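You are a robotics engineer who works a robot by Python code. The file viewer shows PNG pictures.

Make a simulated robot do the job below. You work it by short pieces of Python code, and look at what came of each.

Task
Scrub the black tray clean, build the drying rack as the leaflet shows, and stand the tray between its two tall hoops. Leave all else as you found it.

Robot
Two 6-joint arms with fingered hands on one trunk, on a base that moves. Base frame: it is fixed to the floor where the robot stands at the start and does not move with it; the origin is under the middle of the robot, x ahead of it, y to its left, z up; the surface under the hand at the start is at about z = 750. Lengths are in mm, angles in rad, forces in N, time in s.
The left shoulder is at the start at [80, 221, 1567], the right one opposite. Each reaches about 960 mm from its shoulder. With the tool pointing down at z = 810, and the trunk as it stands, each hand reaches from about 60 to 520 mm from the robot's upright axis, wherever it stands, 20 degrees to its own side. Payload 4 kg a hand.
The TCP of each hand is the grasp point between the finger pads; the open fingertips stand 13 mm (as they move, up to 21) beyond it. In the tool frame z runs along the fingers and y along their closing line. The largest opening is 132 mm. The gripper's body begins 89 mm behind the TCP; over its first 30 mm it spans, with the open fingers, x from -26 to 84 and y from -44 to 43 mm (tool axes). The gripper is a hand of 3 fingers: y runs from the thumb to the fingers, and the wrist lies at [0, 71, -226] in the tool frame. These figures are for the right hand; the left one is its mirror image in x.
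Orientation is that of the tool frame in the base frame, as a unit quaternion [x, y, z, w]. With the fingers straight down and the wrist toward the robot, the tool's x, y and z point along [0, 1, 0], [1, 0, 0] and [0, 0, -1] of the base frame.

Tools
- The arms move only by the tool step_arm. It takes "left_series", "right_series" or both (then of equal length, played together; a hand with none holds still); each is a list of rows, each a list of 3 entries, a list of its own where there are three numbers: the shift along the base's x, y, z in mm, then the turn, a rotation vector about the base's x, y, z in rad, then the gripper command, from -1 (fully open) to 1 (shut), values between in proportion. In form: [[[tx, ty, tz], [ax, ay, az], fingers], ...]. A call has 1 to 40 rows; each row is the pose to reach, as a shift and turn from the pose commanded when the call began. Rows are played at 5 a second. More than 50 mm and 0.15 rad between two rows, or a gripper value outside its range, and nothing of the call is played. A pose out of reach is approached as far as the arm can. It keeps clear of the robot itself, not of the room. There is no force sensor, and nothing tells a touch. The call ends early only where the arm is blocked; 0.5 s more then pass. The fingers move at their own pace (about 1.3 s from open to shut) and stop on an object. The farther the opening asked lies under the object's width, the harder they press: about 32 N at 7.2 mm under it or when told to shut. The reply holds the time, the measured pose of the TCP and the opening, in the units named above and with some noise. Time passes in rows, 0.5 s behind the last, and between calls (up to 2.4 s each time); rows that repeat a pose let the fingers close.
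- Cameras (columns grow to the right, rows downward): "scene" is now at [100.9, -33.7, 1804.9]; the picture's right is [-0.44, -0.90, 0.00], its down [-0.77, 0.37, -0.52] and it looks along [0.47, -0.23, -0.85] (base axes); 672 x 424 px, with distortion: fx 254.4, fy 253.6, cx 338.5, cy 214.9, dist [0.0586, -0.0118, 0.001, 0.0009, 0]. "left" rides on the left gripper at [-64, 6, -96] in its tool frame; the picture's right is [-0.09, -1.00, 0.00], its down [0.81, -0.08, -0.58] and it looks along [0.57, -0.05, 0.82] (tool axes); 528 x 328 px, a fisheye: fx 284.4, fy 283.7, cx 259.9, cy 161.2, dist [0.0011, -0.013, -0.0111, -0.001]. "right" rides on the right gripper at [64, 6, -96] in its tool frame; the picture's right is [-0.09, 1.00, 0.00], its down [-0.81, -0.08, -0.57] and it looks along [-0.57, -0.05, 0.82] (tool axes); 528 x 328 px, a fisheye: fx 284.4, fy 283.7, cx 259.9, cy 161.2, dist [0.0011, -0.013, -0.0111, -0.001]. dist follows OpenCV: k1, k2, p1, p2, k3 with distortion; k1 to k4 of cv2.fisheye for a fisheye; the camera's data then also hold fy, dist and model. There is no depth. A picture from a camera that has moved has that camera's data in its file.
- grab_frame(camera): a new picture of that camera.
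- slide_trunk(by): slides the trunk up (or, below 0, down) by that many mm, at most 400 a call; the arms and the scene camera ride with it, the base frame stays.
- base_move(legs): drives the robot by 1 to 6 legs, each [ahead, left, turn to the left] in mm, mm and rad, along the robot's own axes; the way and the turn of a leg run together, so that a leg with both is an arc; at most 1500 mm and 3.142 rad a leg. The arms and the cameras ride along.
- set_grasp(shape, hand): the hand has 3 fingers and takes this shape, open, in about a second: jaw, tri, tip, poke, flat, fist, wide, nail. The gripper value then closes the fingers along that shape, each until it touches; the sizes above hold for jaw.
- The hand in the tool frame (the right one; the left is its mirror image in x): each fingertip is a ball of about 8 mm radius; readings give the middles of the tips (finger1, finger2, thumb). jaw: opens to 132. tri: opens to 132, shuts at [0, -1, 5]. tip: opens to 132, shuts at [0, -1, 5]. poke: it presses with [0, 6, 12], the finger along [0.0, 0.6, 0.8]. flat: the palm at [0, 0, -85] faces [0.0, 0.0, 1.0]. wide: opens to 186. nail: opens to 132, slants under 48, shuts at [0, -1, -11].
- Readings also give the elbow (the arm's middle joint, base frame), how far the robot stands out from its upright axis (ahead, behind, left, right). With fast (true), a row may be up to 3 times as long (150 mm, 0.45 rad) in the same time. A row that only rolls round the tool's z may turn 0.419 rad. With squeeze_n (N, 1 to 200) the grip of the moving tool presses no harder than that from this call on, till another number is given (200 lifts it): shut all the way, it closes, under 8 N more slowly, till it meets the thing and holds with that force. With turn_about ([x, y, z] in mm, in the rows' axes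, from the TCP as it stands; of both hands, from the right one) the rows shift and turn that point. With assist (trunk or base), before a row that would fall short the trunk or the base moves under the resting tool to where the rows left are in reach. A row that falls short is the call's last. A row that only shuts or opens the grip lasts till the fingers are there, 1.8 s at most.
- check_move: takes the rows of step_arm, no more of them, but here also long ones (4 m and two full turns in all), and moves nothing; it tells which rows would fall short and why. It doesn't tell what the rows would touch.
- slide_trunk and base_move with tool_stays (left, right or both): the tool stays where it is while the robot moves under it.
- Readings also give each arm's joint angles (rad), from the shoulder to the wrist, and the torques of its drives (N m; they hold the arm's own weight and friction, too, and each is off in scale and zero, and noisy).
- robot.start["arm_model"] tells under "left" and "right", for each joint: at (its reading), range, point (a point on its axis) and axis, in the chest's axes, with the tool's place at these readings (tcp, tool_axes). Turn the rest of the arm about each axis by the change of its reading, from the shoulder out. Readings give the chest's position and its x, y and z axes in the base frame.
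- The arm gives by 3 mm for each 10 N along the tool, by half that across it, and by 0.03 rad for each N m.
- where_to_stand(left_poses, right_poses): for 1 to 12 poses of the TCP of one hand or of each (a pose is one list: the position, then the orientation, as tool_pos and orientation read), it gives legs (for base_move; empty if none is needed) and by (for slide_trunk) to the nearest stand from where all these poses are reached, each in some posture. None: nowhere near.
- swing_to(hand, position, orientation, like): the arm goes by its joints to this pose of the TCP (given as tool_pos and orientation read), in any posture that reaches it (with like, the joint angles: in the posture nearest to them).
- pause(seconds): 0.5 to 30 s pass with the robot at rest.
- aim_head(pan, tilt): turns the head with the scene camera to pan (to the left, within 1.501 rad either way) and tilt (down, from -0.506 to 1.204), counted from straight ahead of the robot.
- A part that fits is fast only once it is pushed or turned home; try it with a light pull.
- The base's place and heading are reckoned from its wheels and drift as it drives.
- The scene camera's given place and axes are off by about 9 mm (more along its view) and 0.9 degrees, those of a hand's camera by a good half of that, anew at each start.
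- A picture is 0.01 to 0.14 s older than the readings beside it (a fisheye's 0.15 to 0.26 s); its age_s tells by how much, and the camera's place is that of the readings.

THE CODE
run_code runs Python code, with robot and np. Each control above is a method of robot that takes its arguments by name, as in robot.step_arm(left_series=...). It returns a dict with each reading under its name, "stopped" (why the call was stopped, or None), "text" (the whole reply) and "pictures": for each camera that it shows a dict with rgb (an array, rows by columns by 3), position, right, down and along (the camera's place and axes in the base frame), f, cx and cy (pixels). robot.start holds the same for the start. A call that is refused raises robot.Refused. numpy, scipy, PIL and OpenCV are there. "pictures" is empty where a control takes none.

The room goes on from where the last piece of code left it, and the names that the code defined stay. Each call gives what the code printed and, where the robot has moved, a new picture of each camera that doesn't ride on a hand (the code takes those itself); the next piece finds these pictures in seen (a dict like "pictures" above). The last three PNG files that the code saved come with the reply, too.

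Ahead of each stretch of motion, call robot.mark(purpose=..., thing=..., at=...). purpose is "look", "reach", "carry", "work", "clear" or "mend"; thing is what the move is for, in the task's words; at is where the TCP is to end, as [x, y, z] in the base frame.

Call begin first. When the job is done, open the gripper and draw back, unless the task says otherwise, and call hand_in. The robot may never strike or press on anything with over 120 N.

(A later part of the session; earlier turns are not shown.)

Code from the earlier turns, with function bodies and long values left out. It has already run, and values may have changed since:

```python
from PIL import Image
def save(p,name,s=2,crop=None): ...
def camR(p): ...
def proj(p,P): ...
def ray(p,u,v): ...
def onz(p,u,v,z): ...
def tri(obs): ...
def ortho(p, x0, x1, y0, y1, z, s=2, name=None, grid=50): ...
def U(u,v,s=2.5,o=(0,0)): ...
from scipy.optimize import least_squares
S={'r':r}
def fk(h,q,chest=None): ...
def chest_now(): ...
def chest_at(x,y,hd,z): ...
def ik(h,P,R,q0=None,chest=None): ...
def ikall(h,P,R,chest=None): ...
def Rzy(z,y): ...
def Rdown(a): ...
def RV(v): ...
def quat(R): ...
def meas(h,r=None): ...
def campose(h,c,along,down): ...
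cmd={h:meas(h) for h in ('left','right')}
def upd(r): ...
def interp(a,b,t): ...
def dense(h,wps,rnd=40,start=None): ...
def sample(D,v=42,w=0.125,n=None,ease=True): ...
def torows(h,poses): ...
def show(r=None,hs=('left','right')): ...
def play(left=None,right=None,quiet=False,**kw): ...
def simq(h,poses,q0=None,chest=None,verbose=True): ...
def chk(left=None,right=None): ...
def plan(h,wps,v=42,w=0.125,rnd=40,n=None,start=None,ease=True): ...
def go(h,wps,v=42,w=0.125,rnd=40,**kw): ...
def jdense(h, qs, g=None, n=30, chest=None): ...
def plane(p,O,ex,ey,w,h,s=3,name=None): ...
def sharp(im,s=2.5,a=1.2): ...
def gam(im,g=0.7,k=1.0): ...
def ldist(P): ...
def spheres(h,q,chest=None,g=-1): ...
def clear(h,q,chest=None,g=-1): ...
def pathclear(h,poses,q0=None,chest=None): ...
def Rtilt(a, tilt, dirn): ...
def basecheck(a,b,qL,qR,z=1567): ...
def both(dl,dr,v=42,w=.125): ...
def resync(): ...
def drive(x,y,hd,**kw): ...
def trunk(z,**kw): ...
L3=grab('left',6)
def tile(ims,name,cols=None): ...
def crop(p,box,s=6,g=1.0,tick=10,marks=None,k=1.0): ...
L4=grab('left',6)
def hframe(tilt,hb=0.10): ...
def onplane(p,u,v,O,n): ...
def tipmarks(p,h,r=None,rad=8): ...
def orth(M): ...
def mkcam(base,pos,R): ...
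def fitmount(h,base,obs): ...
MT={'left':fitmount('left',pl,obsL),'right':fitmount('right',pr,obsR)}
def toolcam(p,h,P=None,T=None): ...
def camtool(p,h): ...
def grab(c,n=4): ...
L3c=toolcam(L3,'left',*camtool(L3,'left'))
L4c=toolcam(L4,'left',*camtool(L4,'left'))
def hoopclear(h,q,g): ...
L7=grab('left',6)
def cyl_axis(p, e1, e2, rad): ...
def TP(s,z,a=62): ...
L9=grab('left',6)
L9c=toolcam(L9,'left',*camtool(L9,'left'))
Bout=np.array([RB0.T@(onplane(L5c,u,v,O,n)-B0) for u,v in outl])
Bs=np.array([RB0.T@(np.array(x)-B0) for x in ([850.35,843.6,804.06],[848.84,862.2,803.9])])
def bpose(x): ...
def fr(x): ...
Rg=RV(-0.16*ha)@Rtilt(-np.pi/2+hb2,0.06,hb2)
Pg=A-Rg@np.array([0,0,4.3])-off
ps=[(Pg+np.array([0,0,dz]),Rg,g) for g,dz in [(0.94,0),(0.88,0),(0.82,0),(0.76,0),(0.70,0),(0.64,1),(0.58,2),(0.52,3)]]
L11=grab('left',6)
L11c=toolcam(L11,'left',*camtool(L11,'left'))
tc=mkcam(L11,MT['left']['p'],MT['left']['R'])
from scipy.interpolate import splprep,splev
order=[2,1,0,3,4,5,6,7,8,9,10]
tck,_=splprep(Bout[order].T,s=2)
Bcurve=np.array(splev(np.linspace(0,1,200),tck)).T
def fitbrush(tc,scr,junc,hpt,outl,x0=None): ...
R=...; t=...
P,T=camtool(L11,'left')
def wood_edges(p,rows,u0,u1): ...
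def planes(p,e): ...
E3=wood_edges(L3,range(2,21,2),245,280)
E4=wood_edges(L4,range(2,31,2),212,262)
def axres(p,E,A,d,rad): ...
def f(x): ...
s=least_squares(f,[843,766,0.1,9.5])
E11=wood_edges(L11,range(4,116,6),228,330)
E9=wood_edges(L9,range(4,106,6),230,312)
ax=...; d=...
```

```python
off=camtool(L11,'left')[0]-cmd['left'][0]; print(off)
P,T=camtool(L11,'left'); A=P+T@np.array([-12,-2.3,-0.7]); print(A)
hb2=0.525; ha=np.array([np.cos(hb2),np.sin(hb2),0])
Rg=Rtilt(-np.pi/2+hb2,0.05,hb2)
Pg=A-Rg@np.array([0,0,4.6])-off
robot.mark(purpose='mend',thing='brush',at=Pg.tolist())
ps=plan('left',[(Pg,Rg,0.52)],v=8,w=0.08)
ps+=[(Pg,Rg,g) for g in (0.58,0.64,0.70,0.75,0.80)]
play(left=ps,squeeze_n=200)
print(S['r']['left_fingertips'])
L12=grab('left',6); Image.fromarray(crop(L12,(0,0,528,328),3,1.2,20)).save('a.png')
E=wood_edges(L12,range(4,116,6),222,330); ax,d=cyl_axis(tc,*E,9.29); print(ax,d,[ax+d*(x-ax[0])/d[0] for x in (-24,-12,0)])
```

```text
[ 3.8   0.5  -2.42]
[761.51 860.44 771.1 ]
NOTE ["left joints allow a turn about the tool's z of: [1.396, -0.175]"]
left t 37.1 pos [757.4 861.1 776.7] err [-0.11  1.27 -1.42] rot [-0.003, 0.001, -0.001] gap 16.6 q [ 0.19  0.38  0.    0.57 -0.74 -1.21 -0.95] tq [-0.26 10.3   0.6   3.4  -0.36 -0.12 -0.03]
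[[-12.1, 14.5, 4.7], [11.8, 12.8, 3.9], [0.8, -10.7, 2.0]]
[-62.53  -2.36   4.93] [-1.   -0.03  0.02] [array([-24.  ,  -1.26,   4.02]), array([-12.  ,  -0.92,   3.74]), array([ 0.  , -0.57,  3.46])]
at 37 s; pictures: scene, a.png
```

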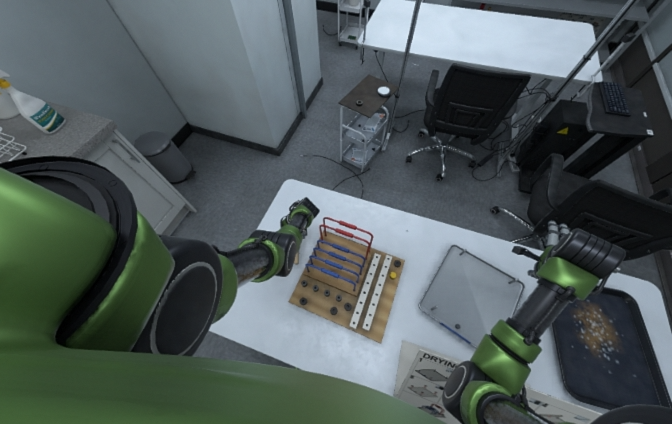

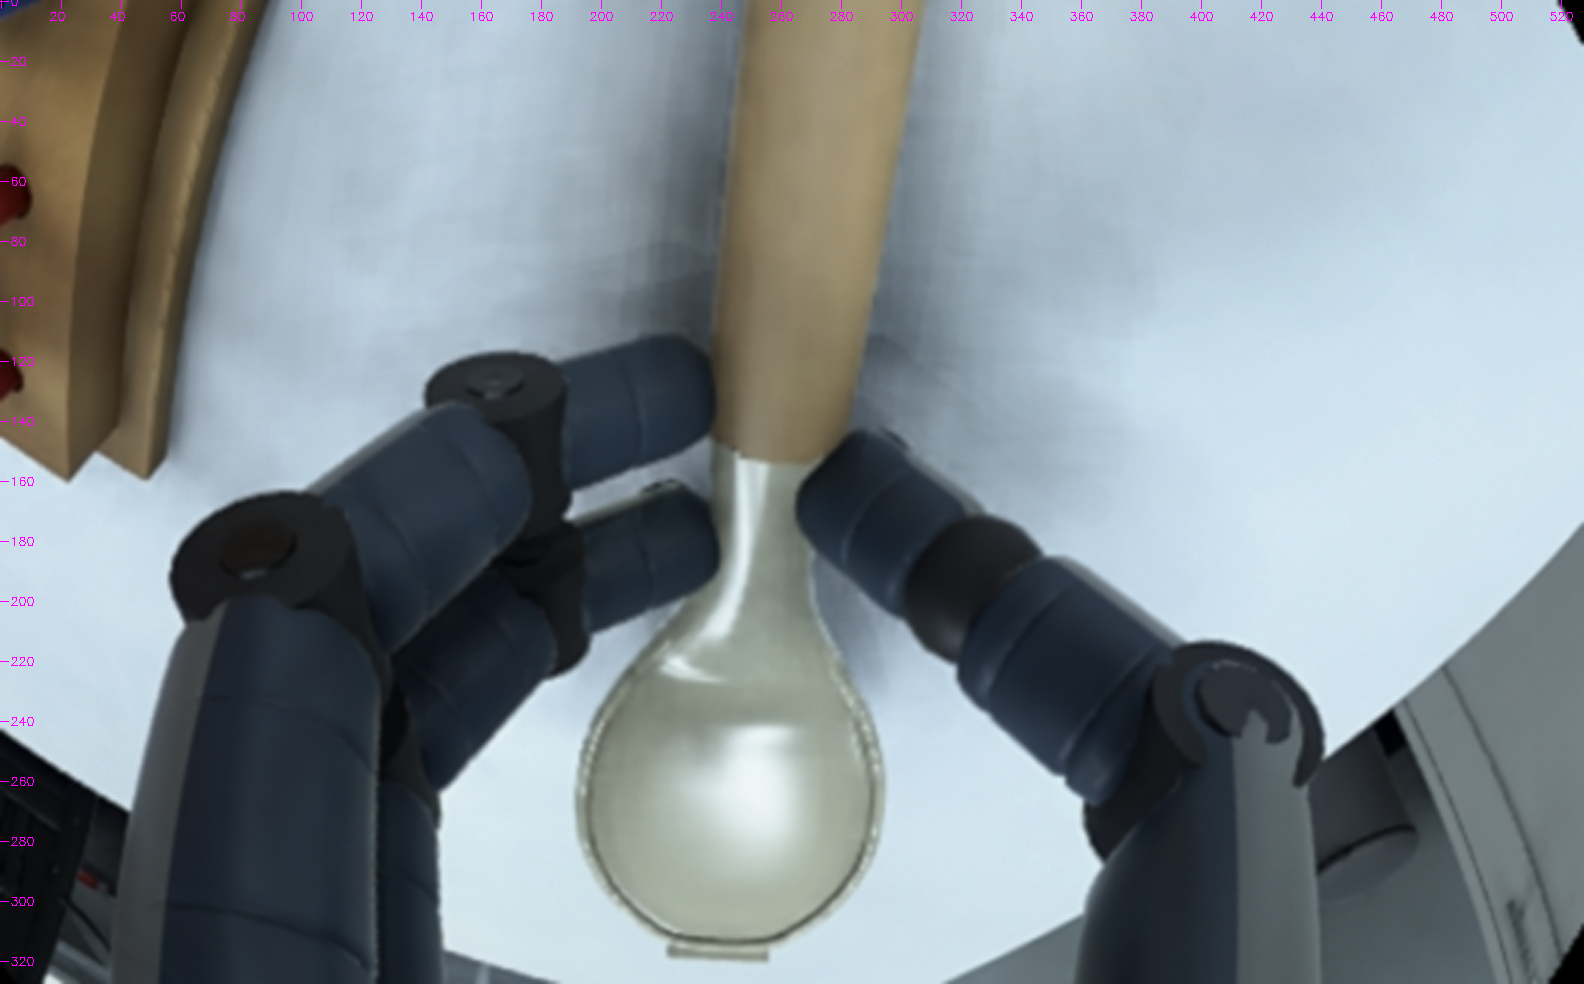

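```python
robot.mark(purpose='carry',thing='brush',at=(Pg+[0,0,45]).tolist())
ps=[(Pg,Rg,0.87),(Pg,Rg,0.87)]
ps+=plan('left',[(Pg+[0,0,45],Rg,0.87)],v=15,start=ps[-1])
play(left=ps)
print(S['r']['left_fingertips'])
L13=grab('left',6); Image.fromarray(crop(L13,(0,0,528,328),3,1.2,20)).save('a.png')
E=wood_edges(L13,range(4,116,6),222,330); ax,d=cyl_axis(tc,*E,9.29); print(ax,d,[ax+d*(x-ax[0])/d[0] for x in (-24,-12,0)])
```

```text
NOTE ["left joints allow a turn about the tool's z of: [1.571, -4.538]"]
left t 39.0 pos [759.  861.3 821.5] err [ 1.49  1.47 -1.62] rot [-0.003, 0.001, -0.001] gap 8.2 q [ 0.19  0.24  0.    0.94 -0.69 -1.39 -1.1 ] tq [-0.52  9.07  0.59  4.67 -0.5  -0.22 -0.08]
[[-12.1, 11.5, 5.1], [12.2, 12.0, 3.8], [-0.3, -12.4, 4.1]]
[-89.37  -8.54  39.63] [-0.98 -0.03 -0.19] [array([-24.  ,  -6.26,  52.1 ]), array([-12.  ,  -5.84,  54.39]), array([ 0.  , -5.42, 56.67])]
at 39 s; pictures: scene, a.png
```

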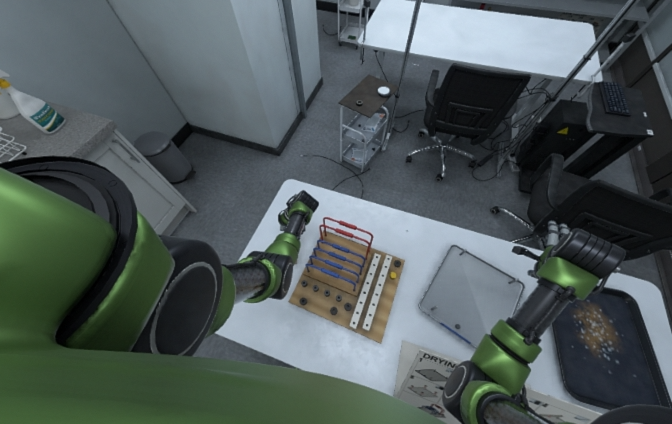

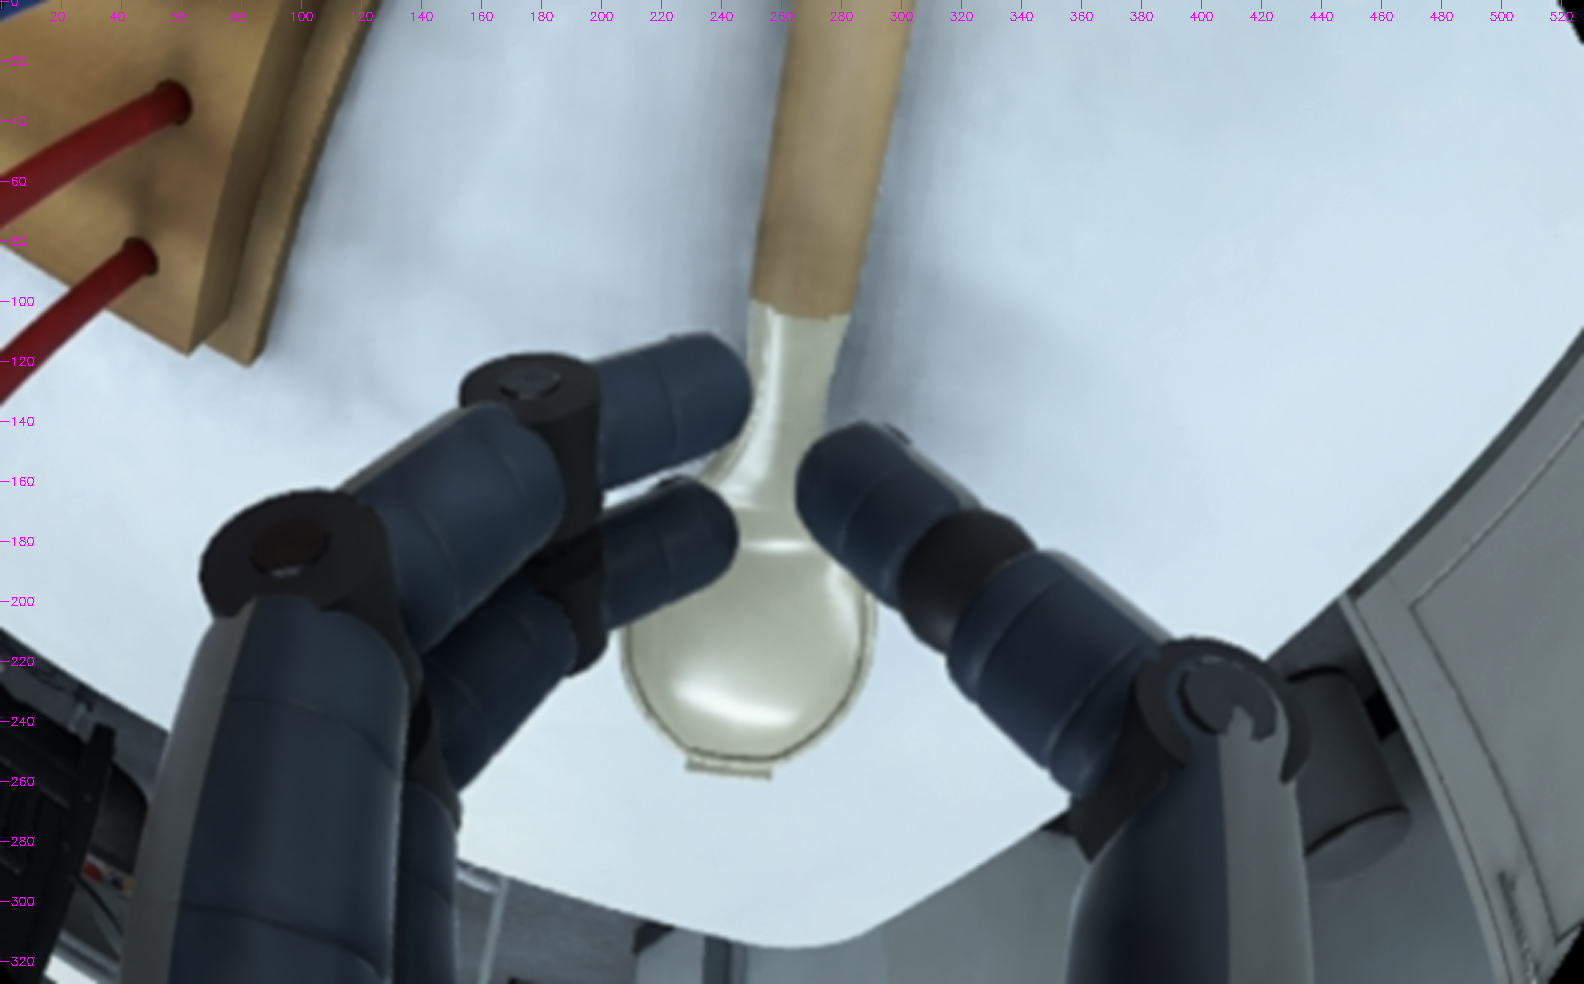

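```python
L13c=toolcam(L13,'left',*camtool(L13,'left'))
Jn=onz(L13c,266.5,100.5,770); Nr=onz(L13c,283,4,766); hb2=float(np.arctan2(*(Jn-Nr)[[1,0]])); print(Jn,hb2)
off=camtool(L13,'left')[0]-cmd['left'][0]; print(off)
ha=np.array([np.cos(hb2),np.sin(hb2),0]); Rg=Rtilt(-np.pi/2+hb2,0.06,hb2)
Pg=Jn-13*ha-off; Pg[2]=773.3
robot.mark(purpose='mend',thing='brush',at=Pg.tolist())
ps=plan('left',[(Pg+[0,0,28],Rg,0.5),(Pg,Rg,0.5)],v=14,w=0.08,rnd=5)
play(left=ps)
L14=grab('left',6); L14c=toolcam(L14,'left',*camtool(L14,'left'))
tile([crop(L13,(200,0,330,200),6,1.2,10),crop(L14,(200,0,330,200),6,1.2,10)],'a.png')
E13=wood_edges(L13,range(4,92,4),235,320); E14=wood_edges(L14,range(4,150,6),222,335)
for rad in (8.5,9,9.3,9.6,10):
    o=[]
    for p,E in ((L13c,E13),(L14c,E14)):
        ax,d=cyl_axis(p,*E,rad); o+=[ax+d*(735-ax[0])/d[0],d]
    print(rad,*o)
print(camtool(L14,'left')[0])
```

```text
[754.47 863.77 770.  ] 0.4709513706859869
[ 2.49  1.34 -1.98]
NOTE ["left joints allow a turn about the tool's z of: [1.396, -0.524]"]
left t 40.6 pos [741.  858.5 771.6] err [ 0.6   1.96 -1.7 ] rot [-0.002, -0.0, -0.0] gap 31.8 q [ 0.19  0.28  0.    0.71 -0.75 -1.2  -1.  ] tq [-0.36  9.7   0.6   3.71 -0.62 -0.1  -0.03]
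8.5 [735.   852.71 781.76] [-0.89 -0.46  0.01] [735.   853.12 777.76] [-0.89 -0.45 -0.05]
9 [735.   853.42 774.33] [-0.89 -0.46  0.01] [735.   853.32 772.79] [-0.89 -0.45 -0.05]
9.3 [735.   853.84 769.87] [-0.89 -0.46  0.01] [735.   853.44 769.81] [-0.89 -0.45 -0.05]
9.6 [735.   854.26 765.41] [-0.89 -0.46  0.01] [735.   853.56 766.83] [-0.89 -0.45 -0.05]
10 [735.   854.82 759.46] [-0.89 -0.46  0.01] [735.   853.73 762.85] [-0.89 -0.45 -0.05]
[742.77 857.49 772.29]
at 41 s; pictures: scene, a.png
```

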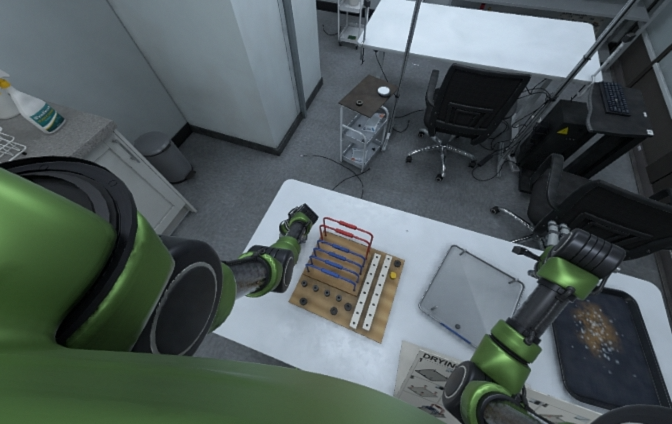

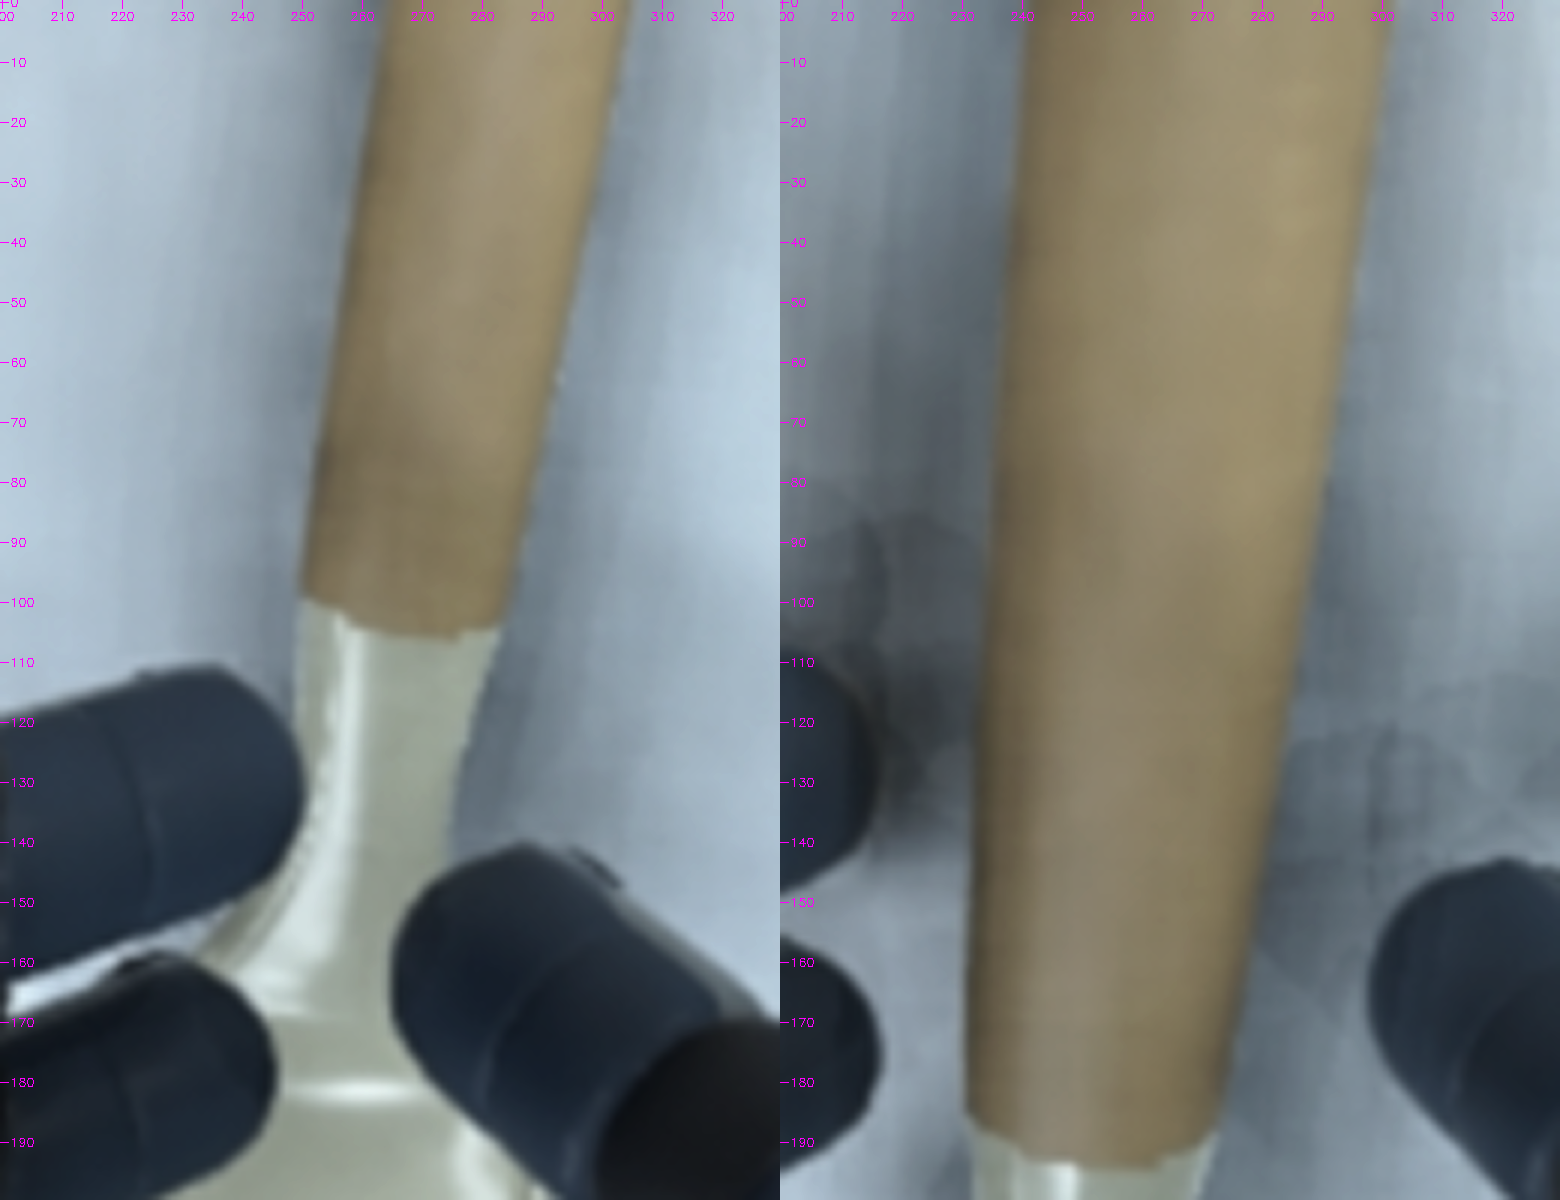

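```python
Pg=Pg+[0,0,-1.7]
ps=[(Pg,Rg,g) for g in (0.56,0.62,0.68,0.73,0.78)]
play(left=ps)
print(S['r']['left_fingertips'])
def axnow(p):
    E=wood_edges(p,range(4,104,5),205,335); ax,d=cyl_axis(tc,*E,9.3); print('axis',d,[ax+d*(x-ax[0])/d[0] for x in (-40,0)])
L15=grab('left',6); Image.fromarray(crop(L15,(0,0,528,328),3,1.0,20)).save('a.png'); axnow(L15); axnow(L14)
```

```text
NOTE ["left joints allow a turn about the tool's z of: [1.396, -0.524]"]
left t 42.3 pos [742.7 857.5 769.6] err [ 2.3   0.96 -2.  ] rot [-0.002, -0.0, -0.0] gap 22.9 q [ 0.19  0.29  0.    0.69 -0.76 -1.19 -0.99] tq [-0.15  9.75  0.57  3.81 -0.54 -0.23 -0.05]
[[-11.9, 15.5, 3.5], [11.9, 16.7, 4.3], [-0.5, -14.0, 1.0]]
axis [-1.   -0.01  0.03] [array([-40.  ,   0.4 ,  -3.04]), array([ 0.  ,  0.93, -4.13])]
axis [-1.   -0.   -0.02] [array([-40.  ,   0.01,   1.93]), array([0.  , 0.14, 2.74])]
at 42 s; pictures: scene, a.png
```

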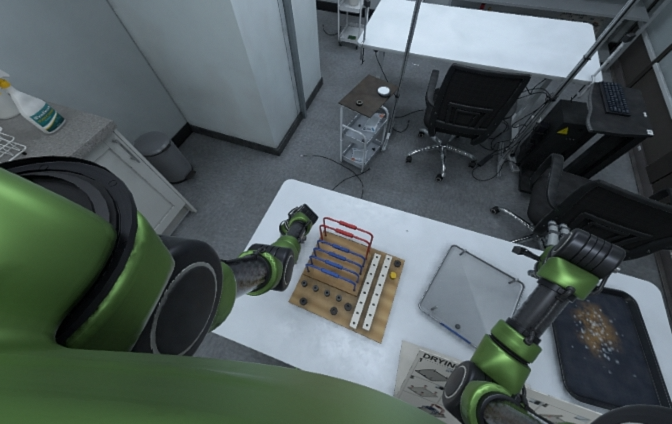

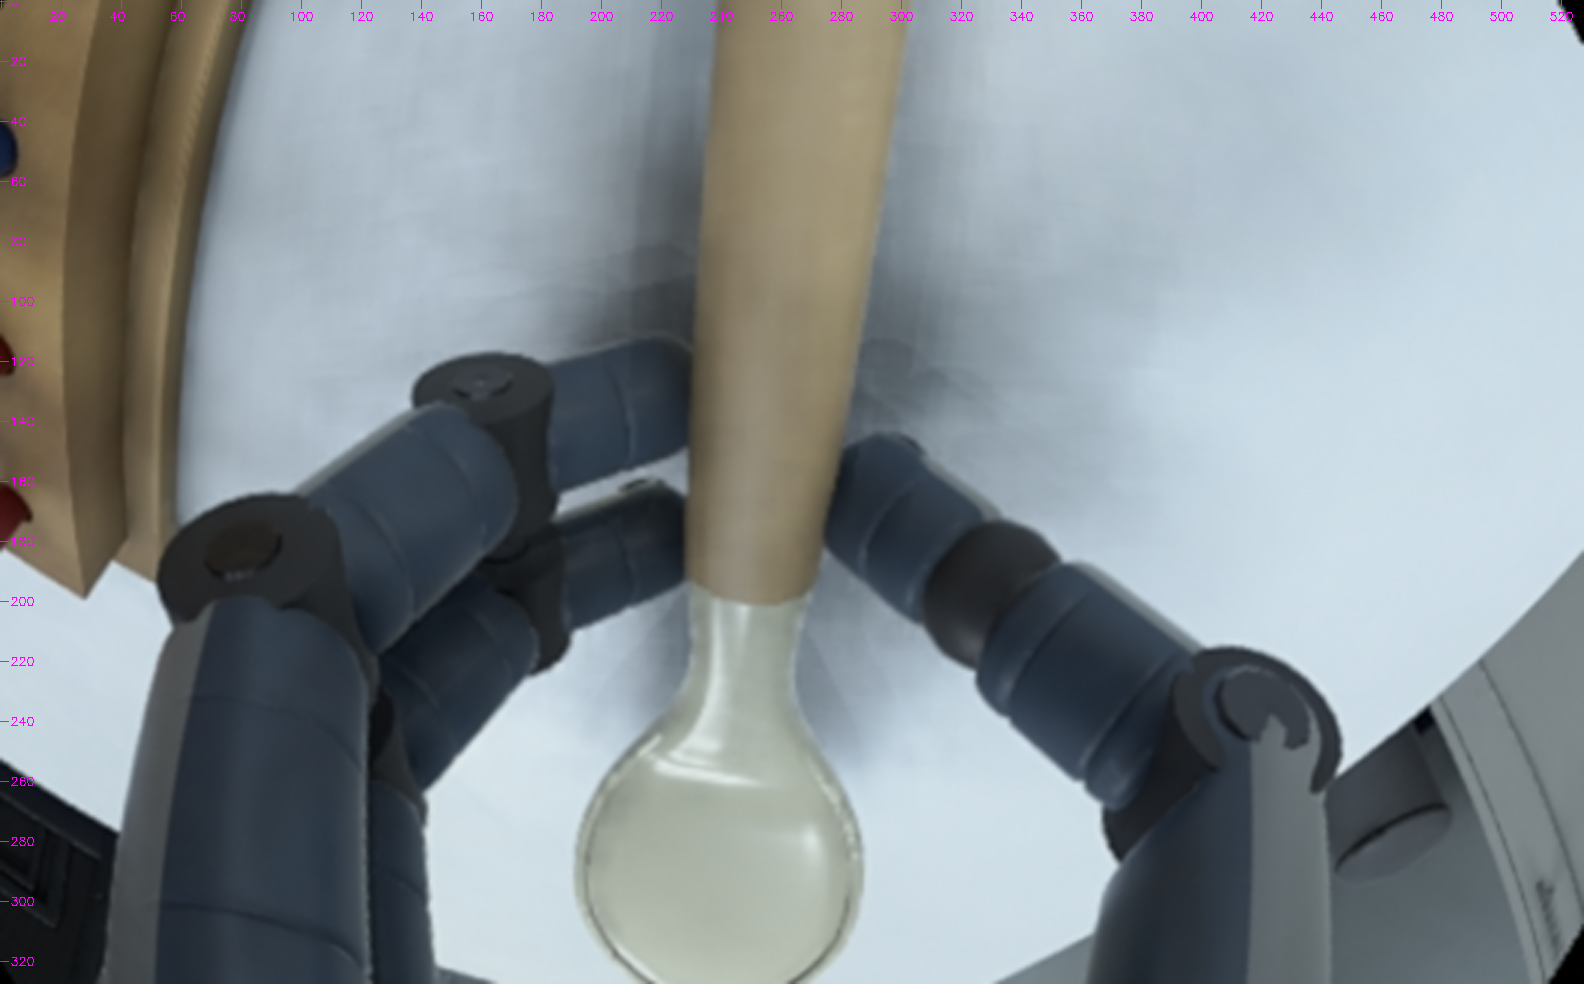

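```python
robot.mark(purpose='carry',thing='brush',at=(Pg+[0,0,40]).tolist())
go('left',[(Pg+[0,0,40],Rg)],v=14)
print(S['r']['left_fingertips'])
L16=grab('left',6); Image.fromarray(crop(L16,(0,0,528,328),3,1.0,20)).save('a.png'); axnow(L16)
```

```text
NOTE ["left joints allow a turn about the tool's z of: [1.396, -4.538]"]
left t 43.8 pos [740.9 858.7 810.9] err [ 0.5   2.16 -0.7 ] rot [-0.004, -0.001, -0.001] gap 22.4 q [ 0.19  0.18  0.    0.98 -0.72 -1.33 -1.13] tq [-0.37  8.52  0.52  4.77 -0.52 -0.21 -0.07]
[[-11.9, 15.5, 3.5], [11.9, 16.7, 4.3], [-0.5, -14.0, 1.0]]
axis [-1.   -0.01 -0.04] [array([-40.  ,   0.26,  -1.86]), array([ 0.  ,  0.51, -0.18])]
at 44 s; pictures: scene, a.png
```

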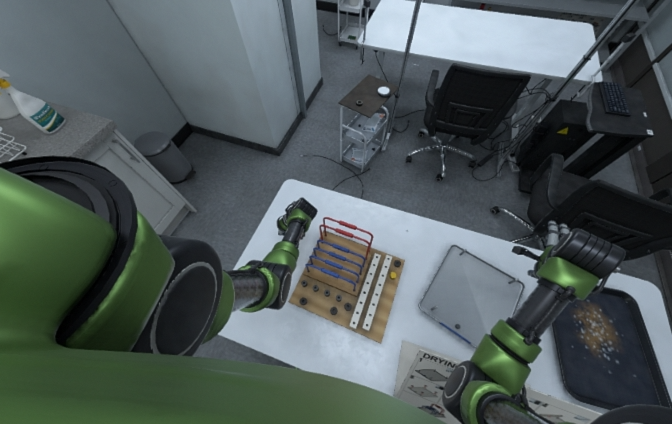

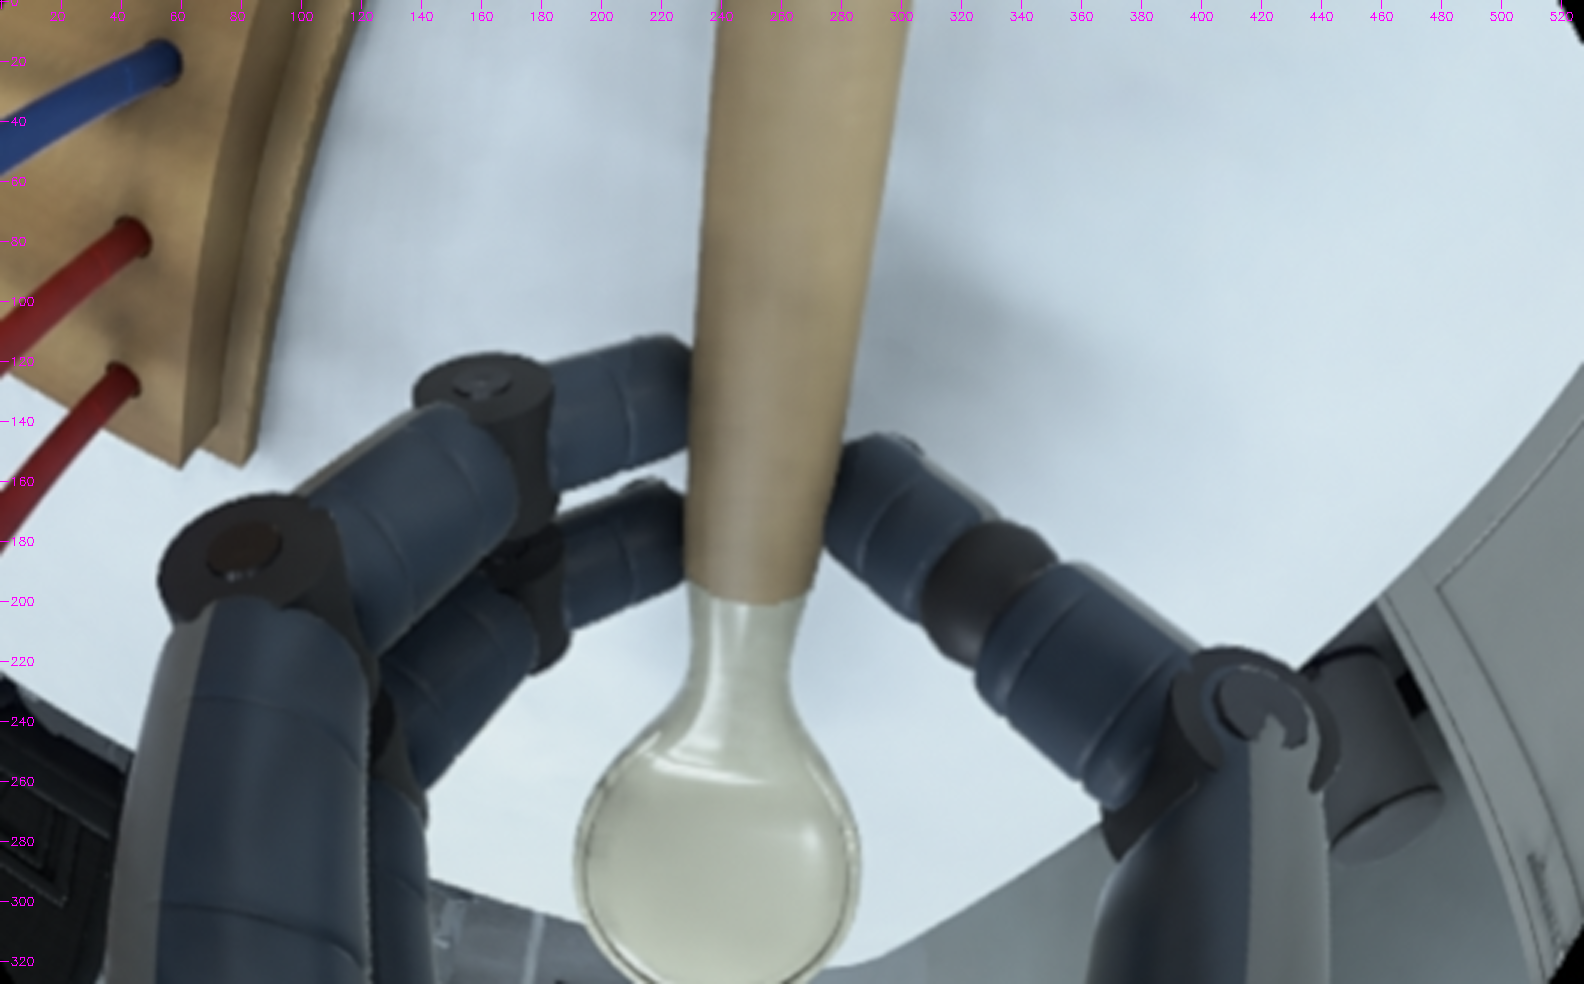

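```python
BRUSH_PICK=dict(P=Pg.copy(),R=Rg.copy())
ST2=(225,-520,0.0); ch2=chest_at(*ST2,1300)
# brush frame in the tool: head's bristle face centre (guess) and pitch
def Rscrub(psi,pitch): return Rtilt(-np.pi/2+psi,0.06-pitch,psi)
FACE=np.array([88.,0,6.])
for psi in (-0.3,-0.6,-0.9):
  for H in ([1015,-310],[980,-375],[820,-240],[800,-380]):
    R=Rscrub(psi,0.42); P=np.r_[H,754]-R@FACE
    q,e=ik('left',P,R,[0,0.6,0,1,-0.7,-1.3,-1.9],ch2); print(psi,H,P,round(e,1),q,int(clear('left',q,ch2,0.8)['leaf']))
x0,y0,h0=S['r']['robot x, y, heading']
Rb=RV([0,0,h0]); Pc=np.array([x0,y0,0])+Rb@np.array([570,200,1150.]); Rc=Rb@Rscrub(-0.5,0.1)
ps=plan('left',[([745,860,1010],Rtilt(-np.pi/2+0.3,0.06,0.3)),(Pc,Rc)],v=38,w=0.11,rnd=70)
qs=simq('left',ps); print([hoopclear('left',q,0.8)[0] for q in qs]); qL=qs[-1]
basecheck((x0,y0,h0),ST2,qL,S['r']['right_joint angles']); basecheck(ST2,ST2,qL,S['r']['right_joint angles'],1300)
print(fk('left',qL,ch2)[0],fk('right',S['r']['right_joint angles'],ch2)[0])
```

```text
-0.3 [1015, -310] [ 938.34 -286.29  790.62] 19.0 [-0.11  1.06  0.    0.21 -0.75 -1.43 -1.71] 195
-0.3 [980, -375] [ 903.34 -351.29  790.62] 4.8 [-0.22  1.05  0.    0.21 -0.72 -1.54 -1.65] 221
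-0.3 [820, -240] [ 743.34 -216.29  790.62] 0.0 [-0.02  0.3   0.    1.52 -0.8  -1.83 -2.2 ] 113
-0.3 [800, -380] [ 723.34 -356.29  790.62] 7.8 [-0.31  0.3   0.    1.52 -0.79 -2.   -1.99] 164
-0.6 [1015, -310] [ 948.77 -264.69  790.62] 7.3 [-0.1   1.05  0.    0.21 -0.81 -1.26 -1.94] 190
-0.6 [980, -375] [ 913.77 -329.69  790.62] 0.0 [-0.21  0.87  0.    0.57 -0.78 -1.48 -2.  ] 186
-0.6 [820, -240] [ 753.77 -194.69  790.62] 0.0 [ 0.    0.25  0.    1.59 -0.75 -1.63 -2.43] 107
-0.6 [800, -380] [ 733.77 -334.69  790.62] 0.0 [-0.3   0.25  0.    1.59 -0.8  -1.83 -2.22] 162
-0.9 [1015, -310] [ 965.12 -247.14  790.62] 0.0 [-0.08  0.94  0.    0.43 -0.78 -1.13 -2.26] 162
-0.9 [980, -375] [ 930.12 -312.14  790.62] 0.0 [-0.19  0.76  0.    0.77 -0.75 -1.32 -2.3 ] 168
-0.9 [820, -240] [ 770.12 -177.14  790.62] 0.0 [ 0.03  0.21  0.    1.65 -0.65 -1.43 -2.69] 99
-0.9 [800, -380] [ 750.12 -317.14  790.62] 0.0 [-0.28  0.2   0.    1.66 -0.75 -1.63 -2.46] 160
left rows 13 worst err 0.0 max jump 0.17 end [-0.19  0.34  0.    1.79 -0.7  -1.84 -2.19] min [-0.19  0.05  0.    1.1  -0.72 -1.84 -2.19] max [ 0.19  0.34  0.    1.82 -0.7  -1.39 -1.19]
[52, 54, 57, 71, 90, 98, 104, 111, 123, 140, 161, 180, 188]
base path clear {'leftleaf': 152, 'leftred': 163, 'leftblue': 255, 'rightleaf': 137, 'rightred': 388, 'rightblue': 401}
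base path clear {'leftleaf': 147, 'leftred': 772, 'leftblue': 775, 'rightleaf': 572, 'rightred': 1291, 'rightblue': 1253}
[ 797.86 -320.77  884.19] [ 771.86 -923.78  863.33]
at 44 s; pictures: none, as the robot has not moved
```

```python
robot.mark(purpose='carry',thing='brush',at=[790,-320,1150])
Pc=np.array([x0,y0,0])+Rb@np.array([570,230,1170.]); Rc=Rb@Rscrub(-0.6,0.1)
ps=plan('left',[([745,860,1010],Rtilt(-np.pi/2+0.3,0.06,0.3)),(Pc,Rc)],v=38,w=0.11,rnd=70); simq('left',ps)
play(left=ps)
def leg(a,b):
    dh=b[2]-a[2]; d=RV([0,0,-a[2]])@np.array([b[0]-a[0],b[1]-a[1],0])
    if abs(dh)>1e-6:
        M=np.array([[np.sin(dh),-(1-np.cos(dh))],[1-np.cos(dh),np.sin(dh)]])/dh; d=np.linalg.solve(M,d[:2])
    return [float(d[0]),float(d[1]),float(dh)]
def drive2(*wps,**kw):
    pts=[S['r']['robot x, y, heading']]+list(wps)
    r=upd(robot.base_move(legs=[leg(a,b) for a,b in zip(pts[:-1],pts[1:])],**kw)); resync()
    print('base',r['robot x, y, heading'],r['stopped'],'t',r['t'],'chest',r['chest position']); return r
L17=grab('left',4); print(S['r']['left_finger_gap'])
if S['r']['left_finger_gap']>19:
    drive2((205,-520,0.0))
    upd(robot.aim_head(pan=0.1,tilt=0.95))
p6=grab('scene',6); L18=grab('left',4); R18=grab('right',4); show()
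save(p6,'scene.png',2.5); save(L18,'left.png',2.5); save(R18,'right.png',2.5)
```

```text
left rows 14 worst err 0.0 max jump 0.17 end [-0.12  0.34  0.    1.86 -0.65 -1.81 -2.35] min [-0.12  0.05  0.    1.1  -0.71 -1.81 -2.35] max [ 0.19  0.34  0.    1.87 -0.65 -1.39 -1.19]
NOTE ["left joints allow a turn about the tool's z of: [0.698, -0.349]"]
left t 47.2 pos [ 855.2  730.9 1169.6] err [ 0.78  2.4  -0.4 ] rot [-0.005, 0.007, 0.0] gap 22.4 q [-0.11  0.34  0.    1.87 -0.64 -1.81 -2.36] tq [ 0.21 11.47  0.56  4.77 -0.39  0.27 -0.09]
22.4
base [227.3, -349.6, 0.014] stopped in leg 1: the robot was blocked (the scanner: something stands in the base's way); the commanded pose is now the measured one t 56.0 chest [233.8, -349.3, 1567.6]
left t 57.2 pos [ 795.5 -109.5 1170.4] err [0.  0.  0.1] rot [0.0, 0.0, 0.0] gap 21.7 q [-0.11  0.34  0.    1.87 -0.64 -1.81 -2.35] tq [-0.15 11.12  0.64  4.9  -0.5   0.36 -0.06]
right t 57.2 pos [ 781.3 -745.9 1127.7] err [0.  0.  0.1] rot [0.0, 0.0, 0.0] gap 131.8 q [ 0.35  0.04  0.    2.04 -0.17 -1.9  -0.25] tq [-1.57  9.95  0.49  8.34 -0.14  0.37  0.  ]
at 57 s; pictures: scene, scene.png, left.png, right.png
```

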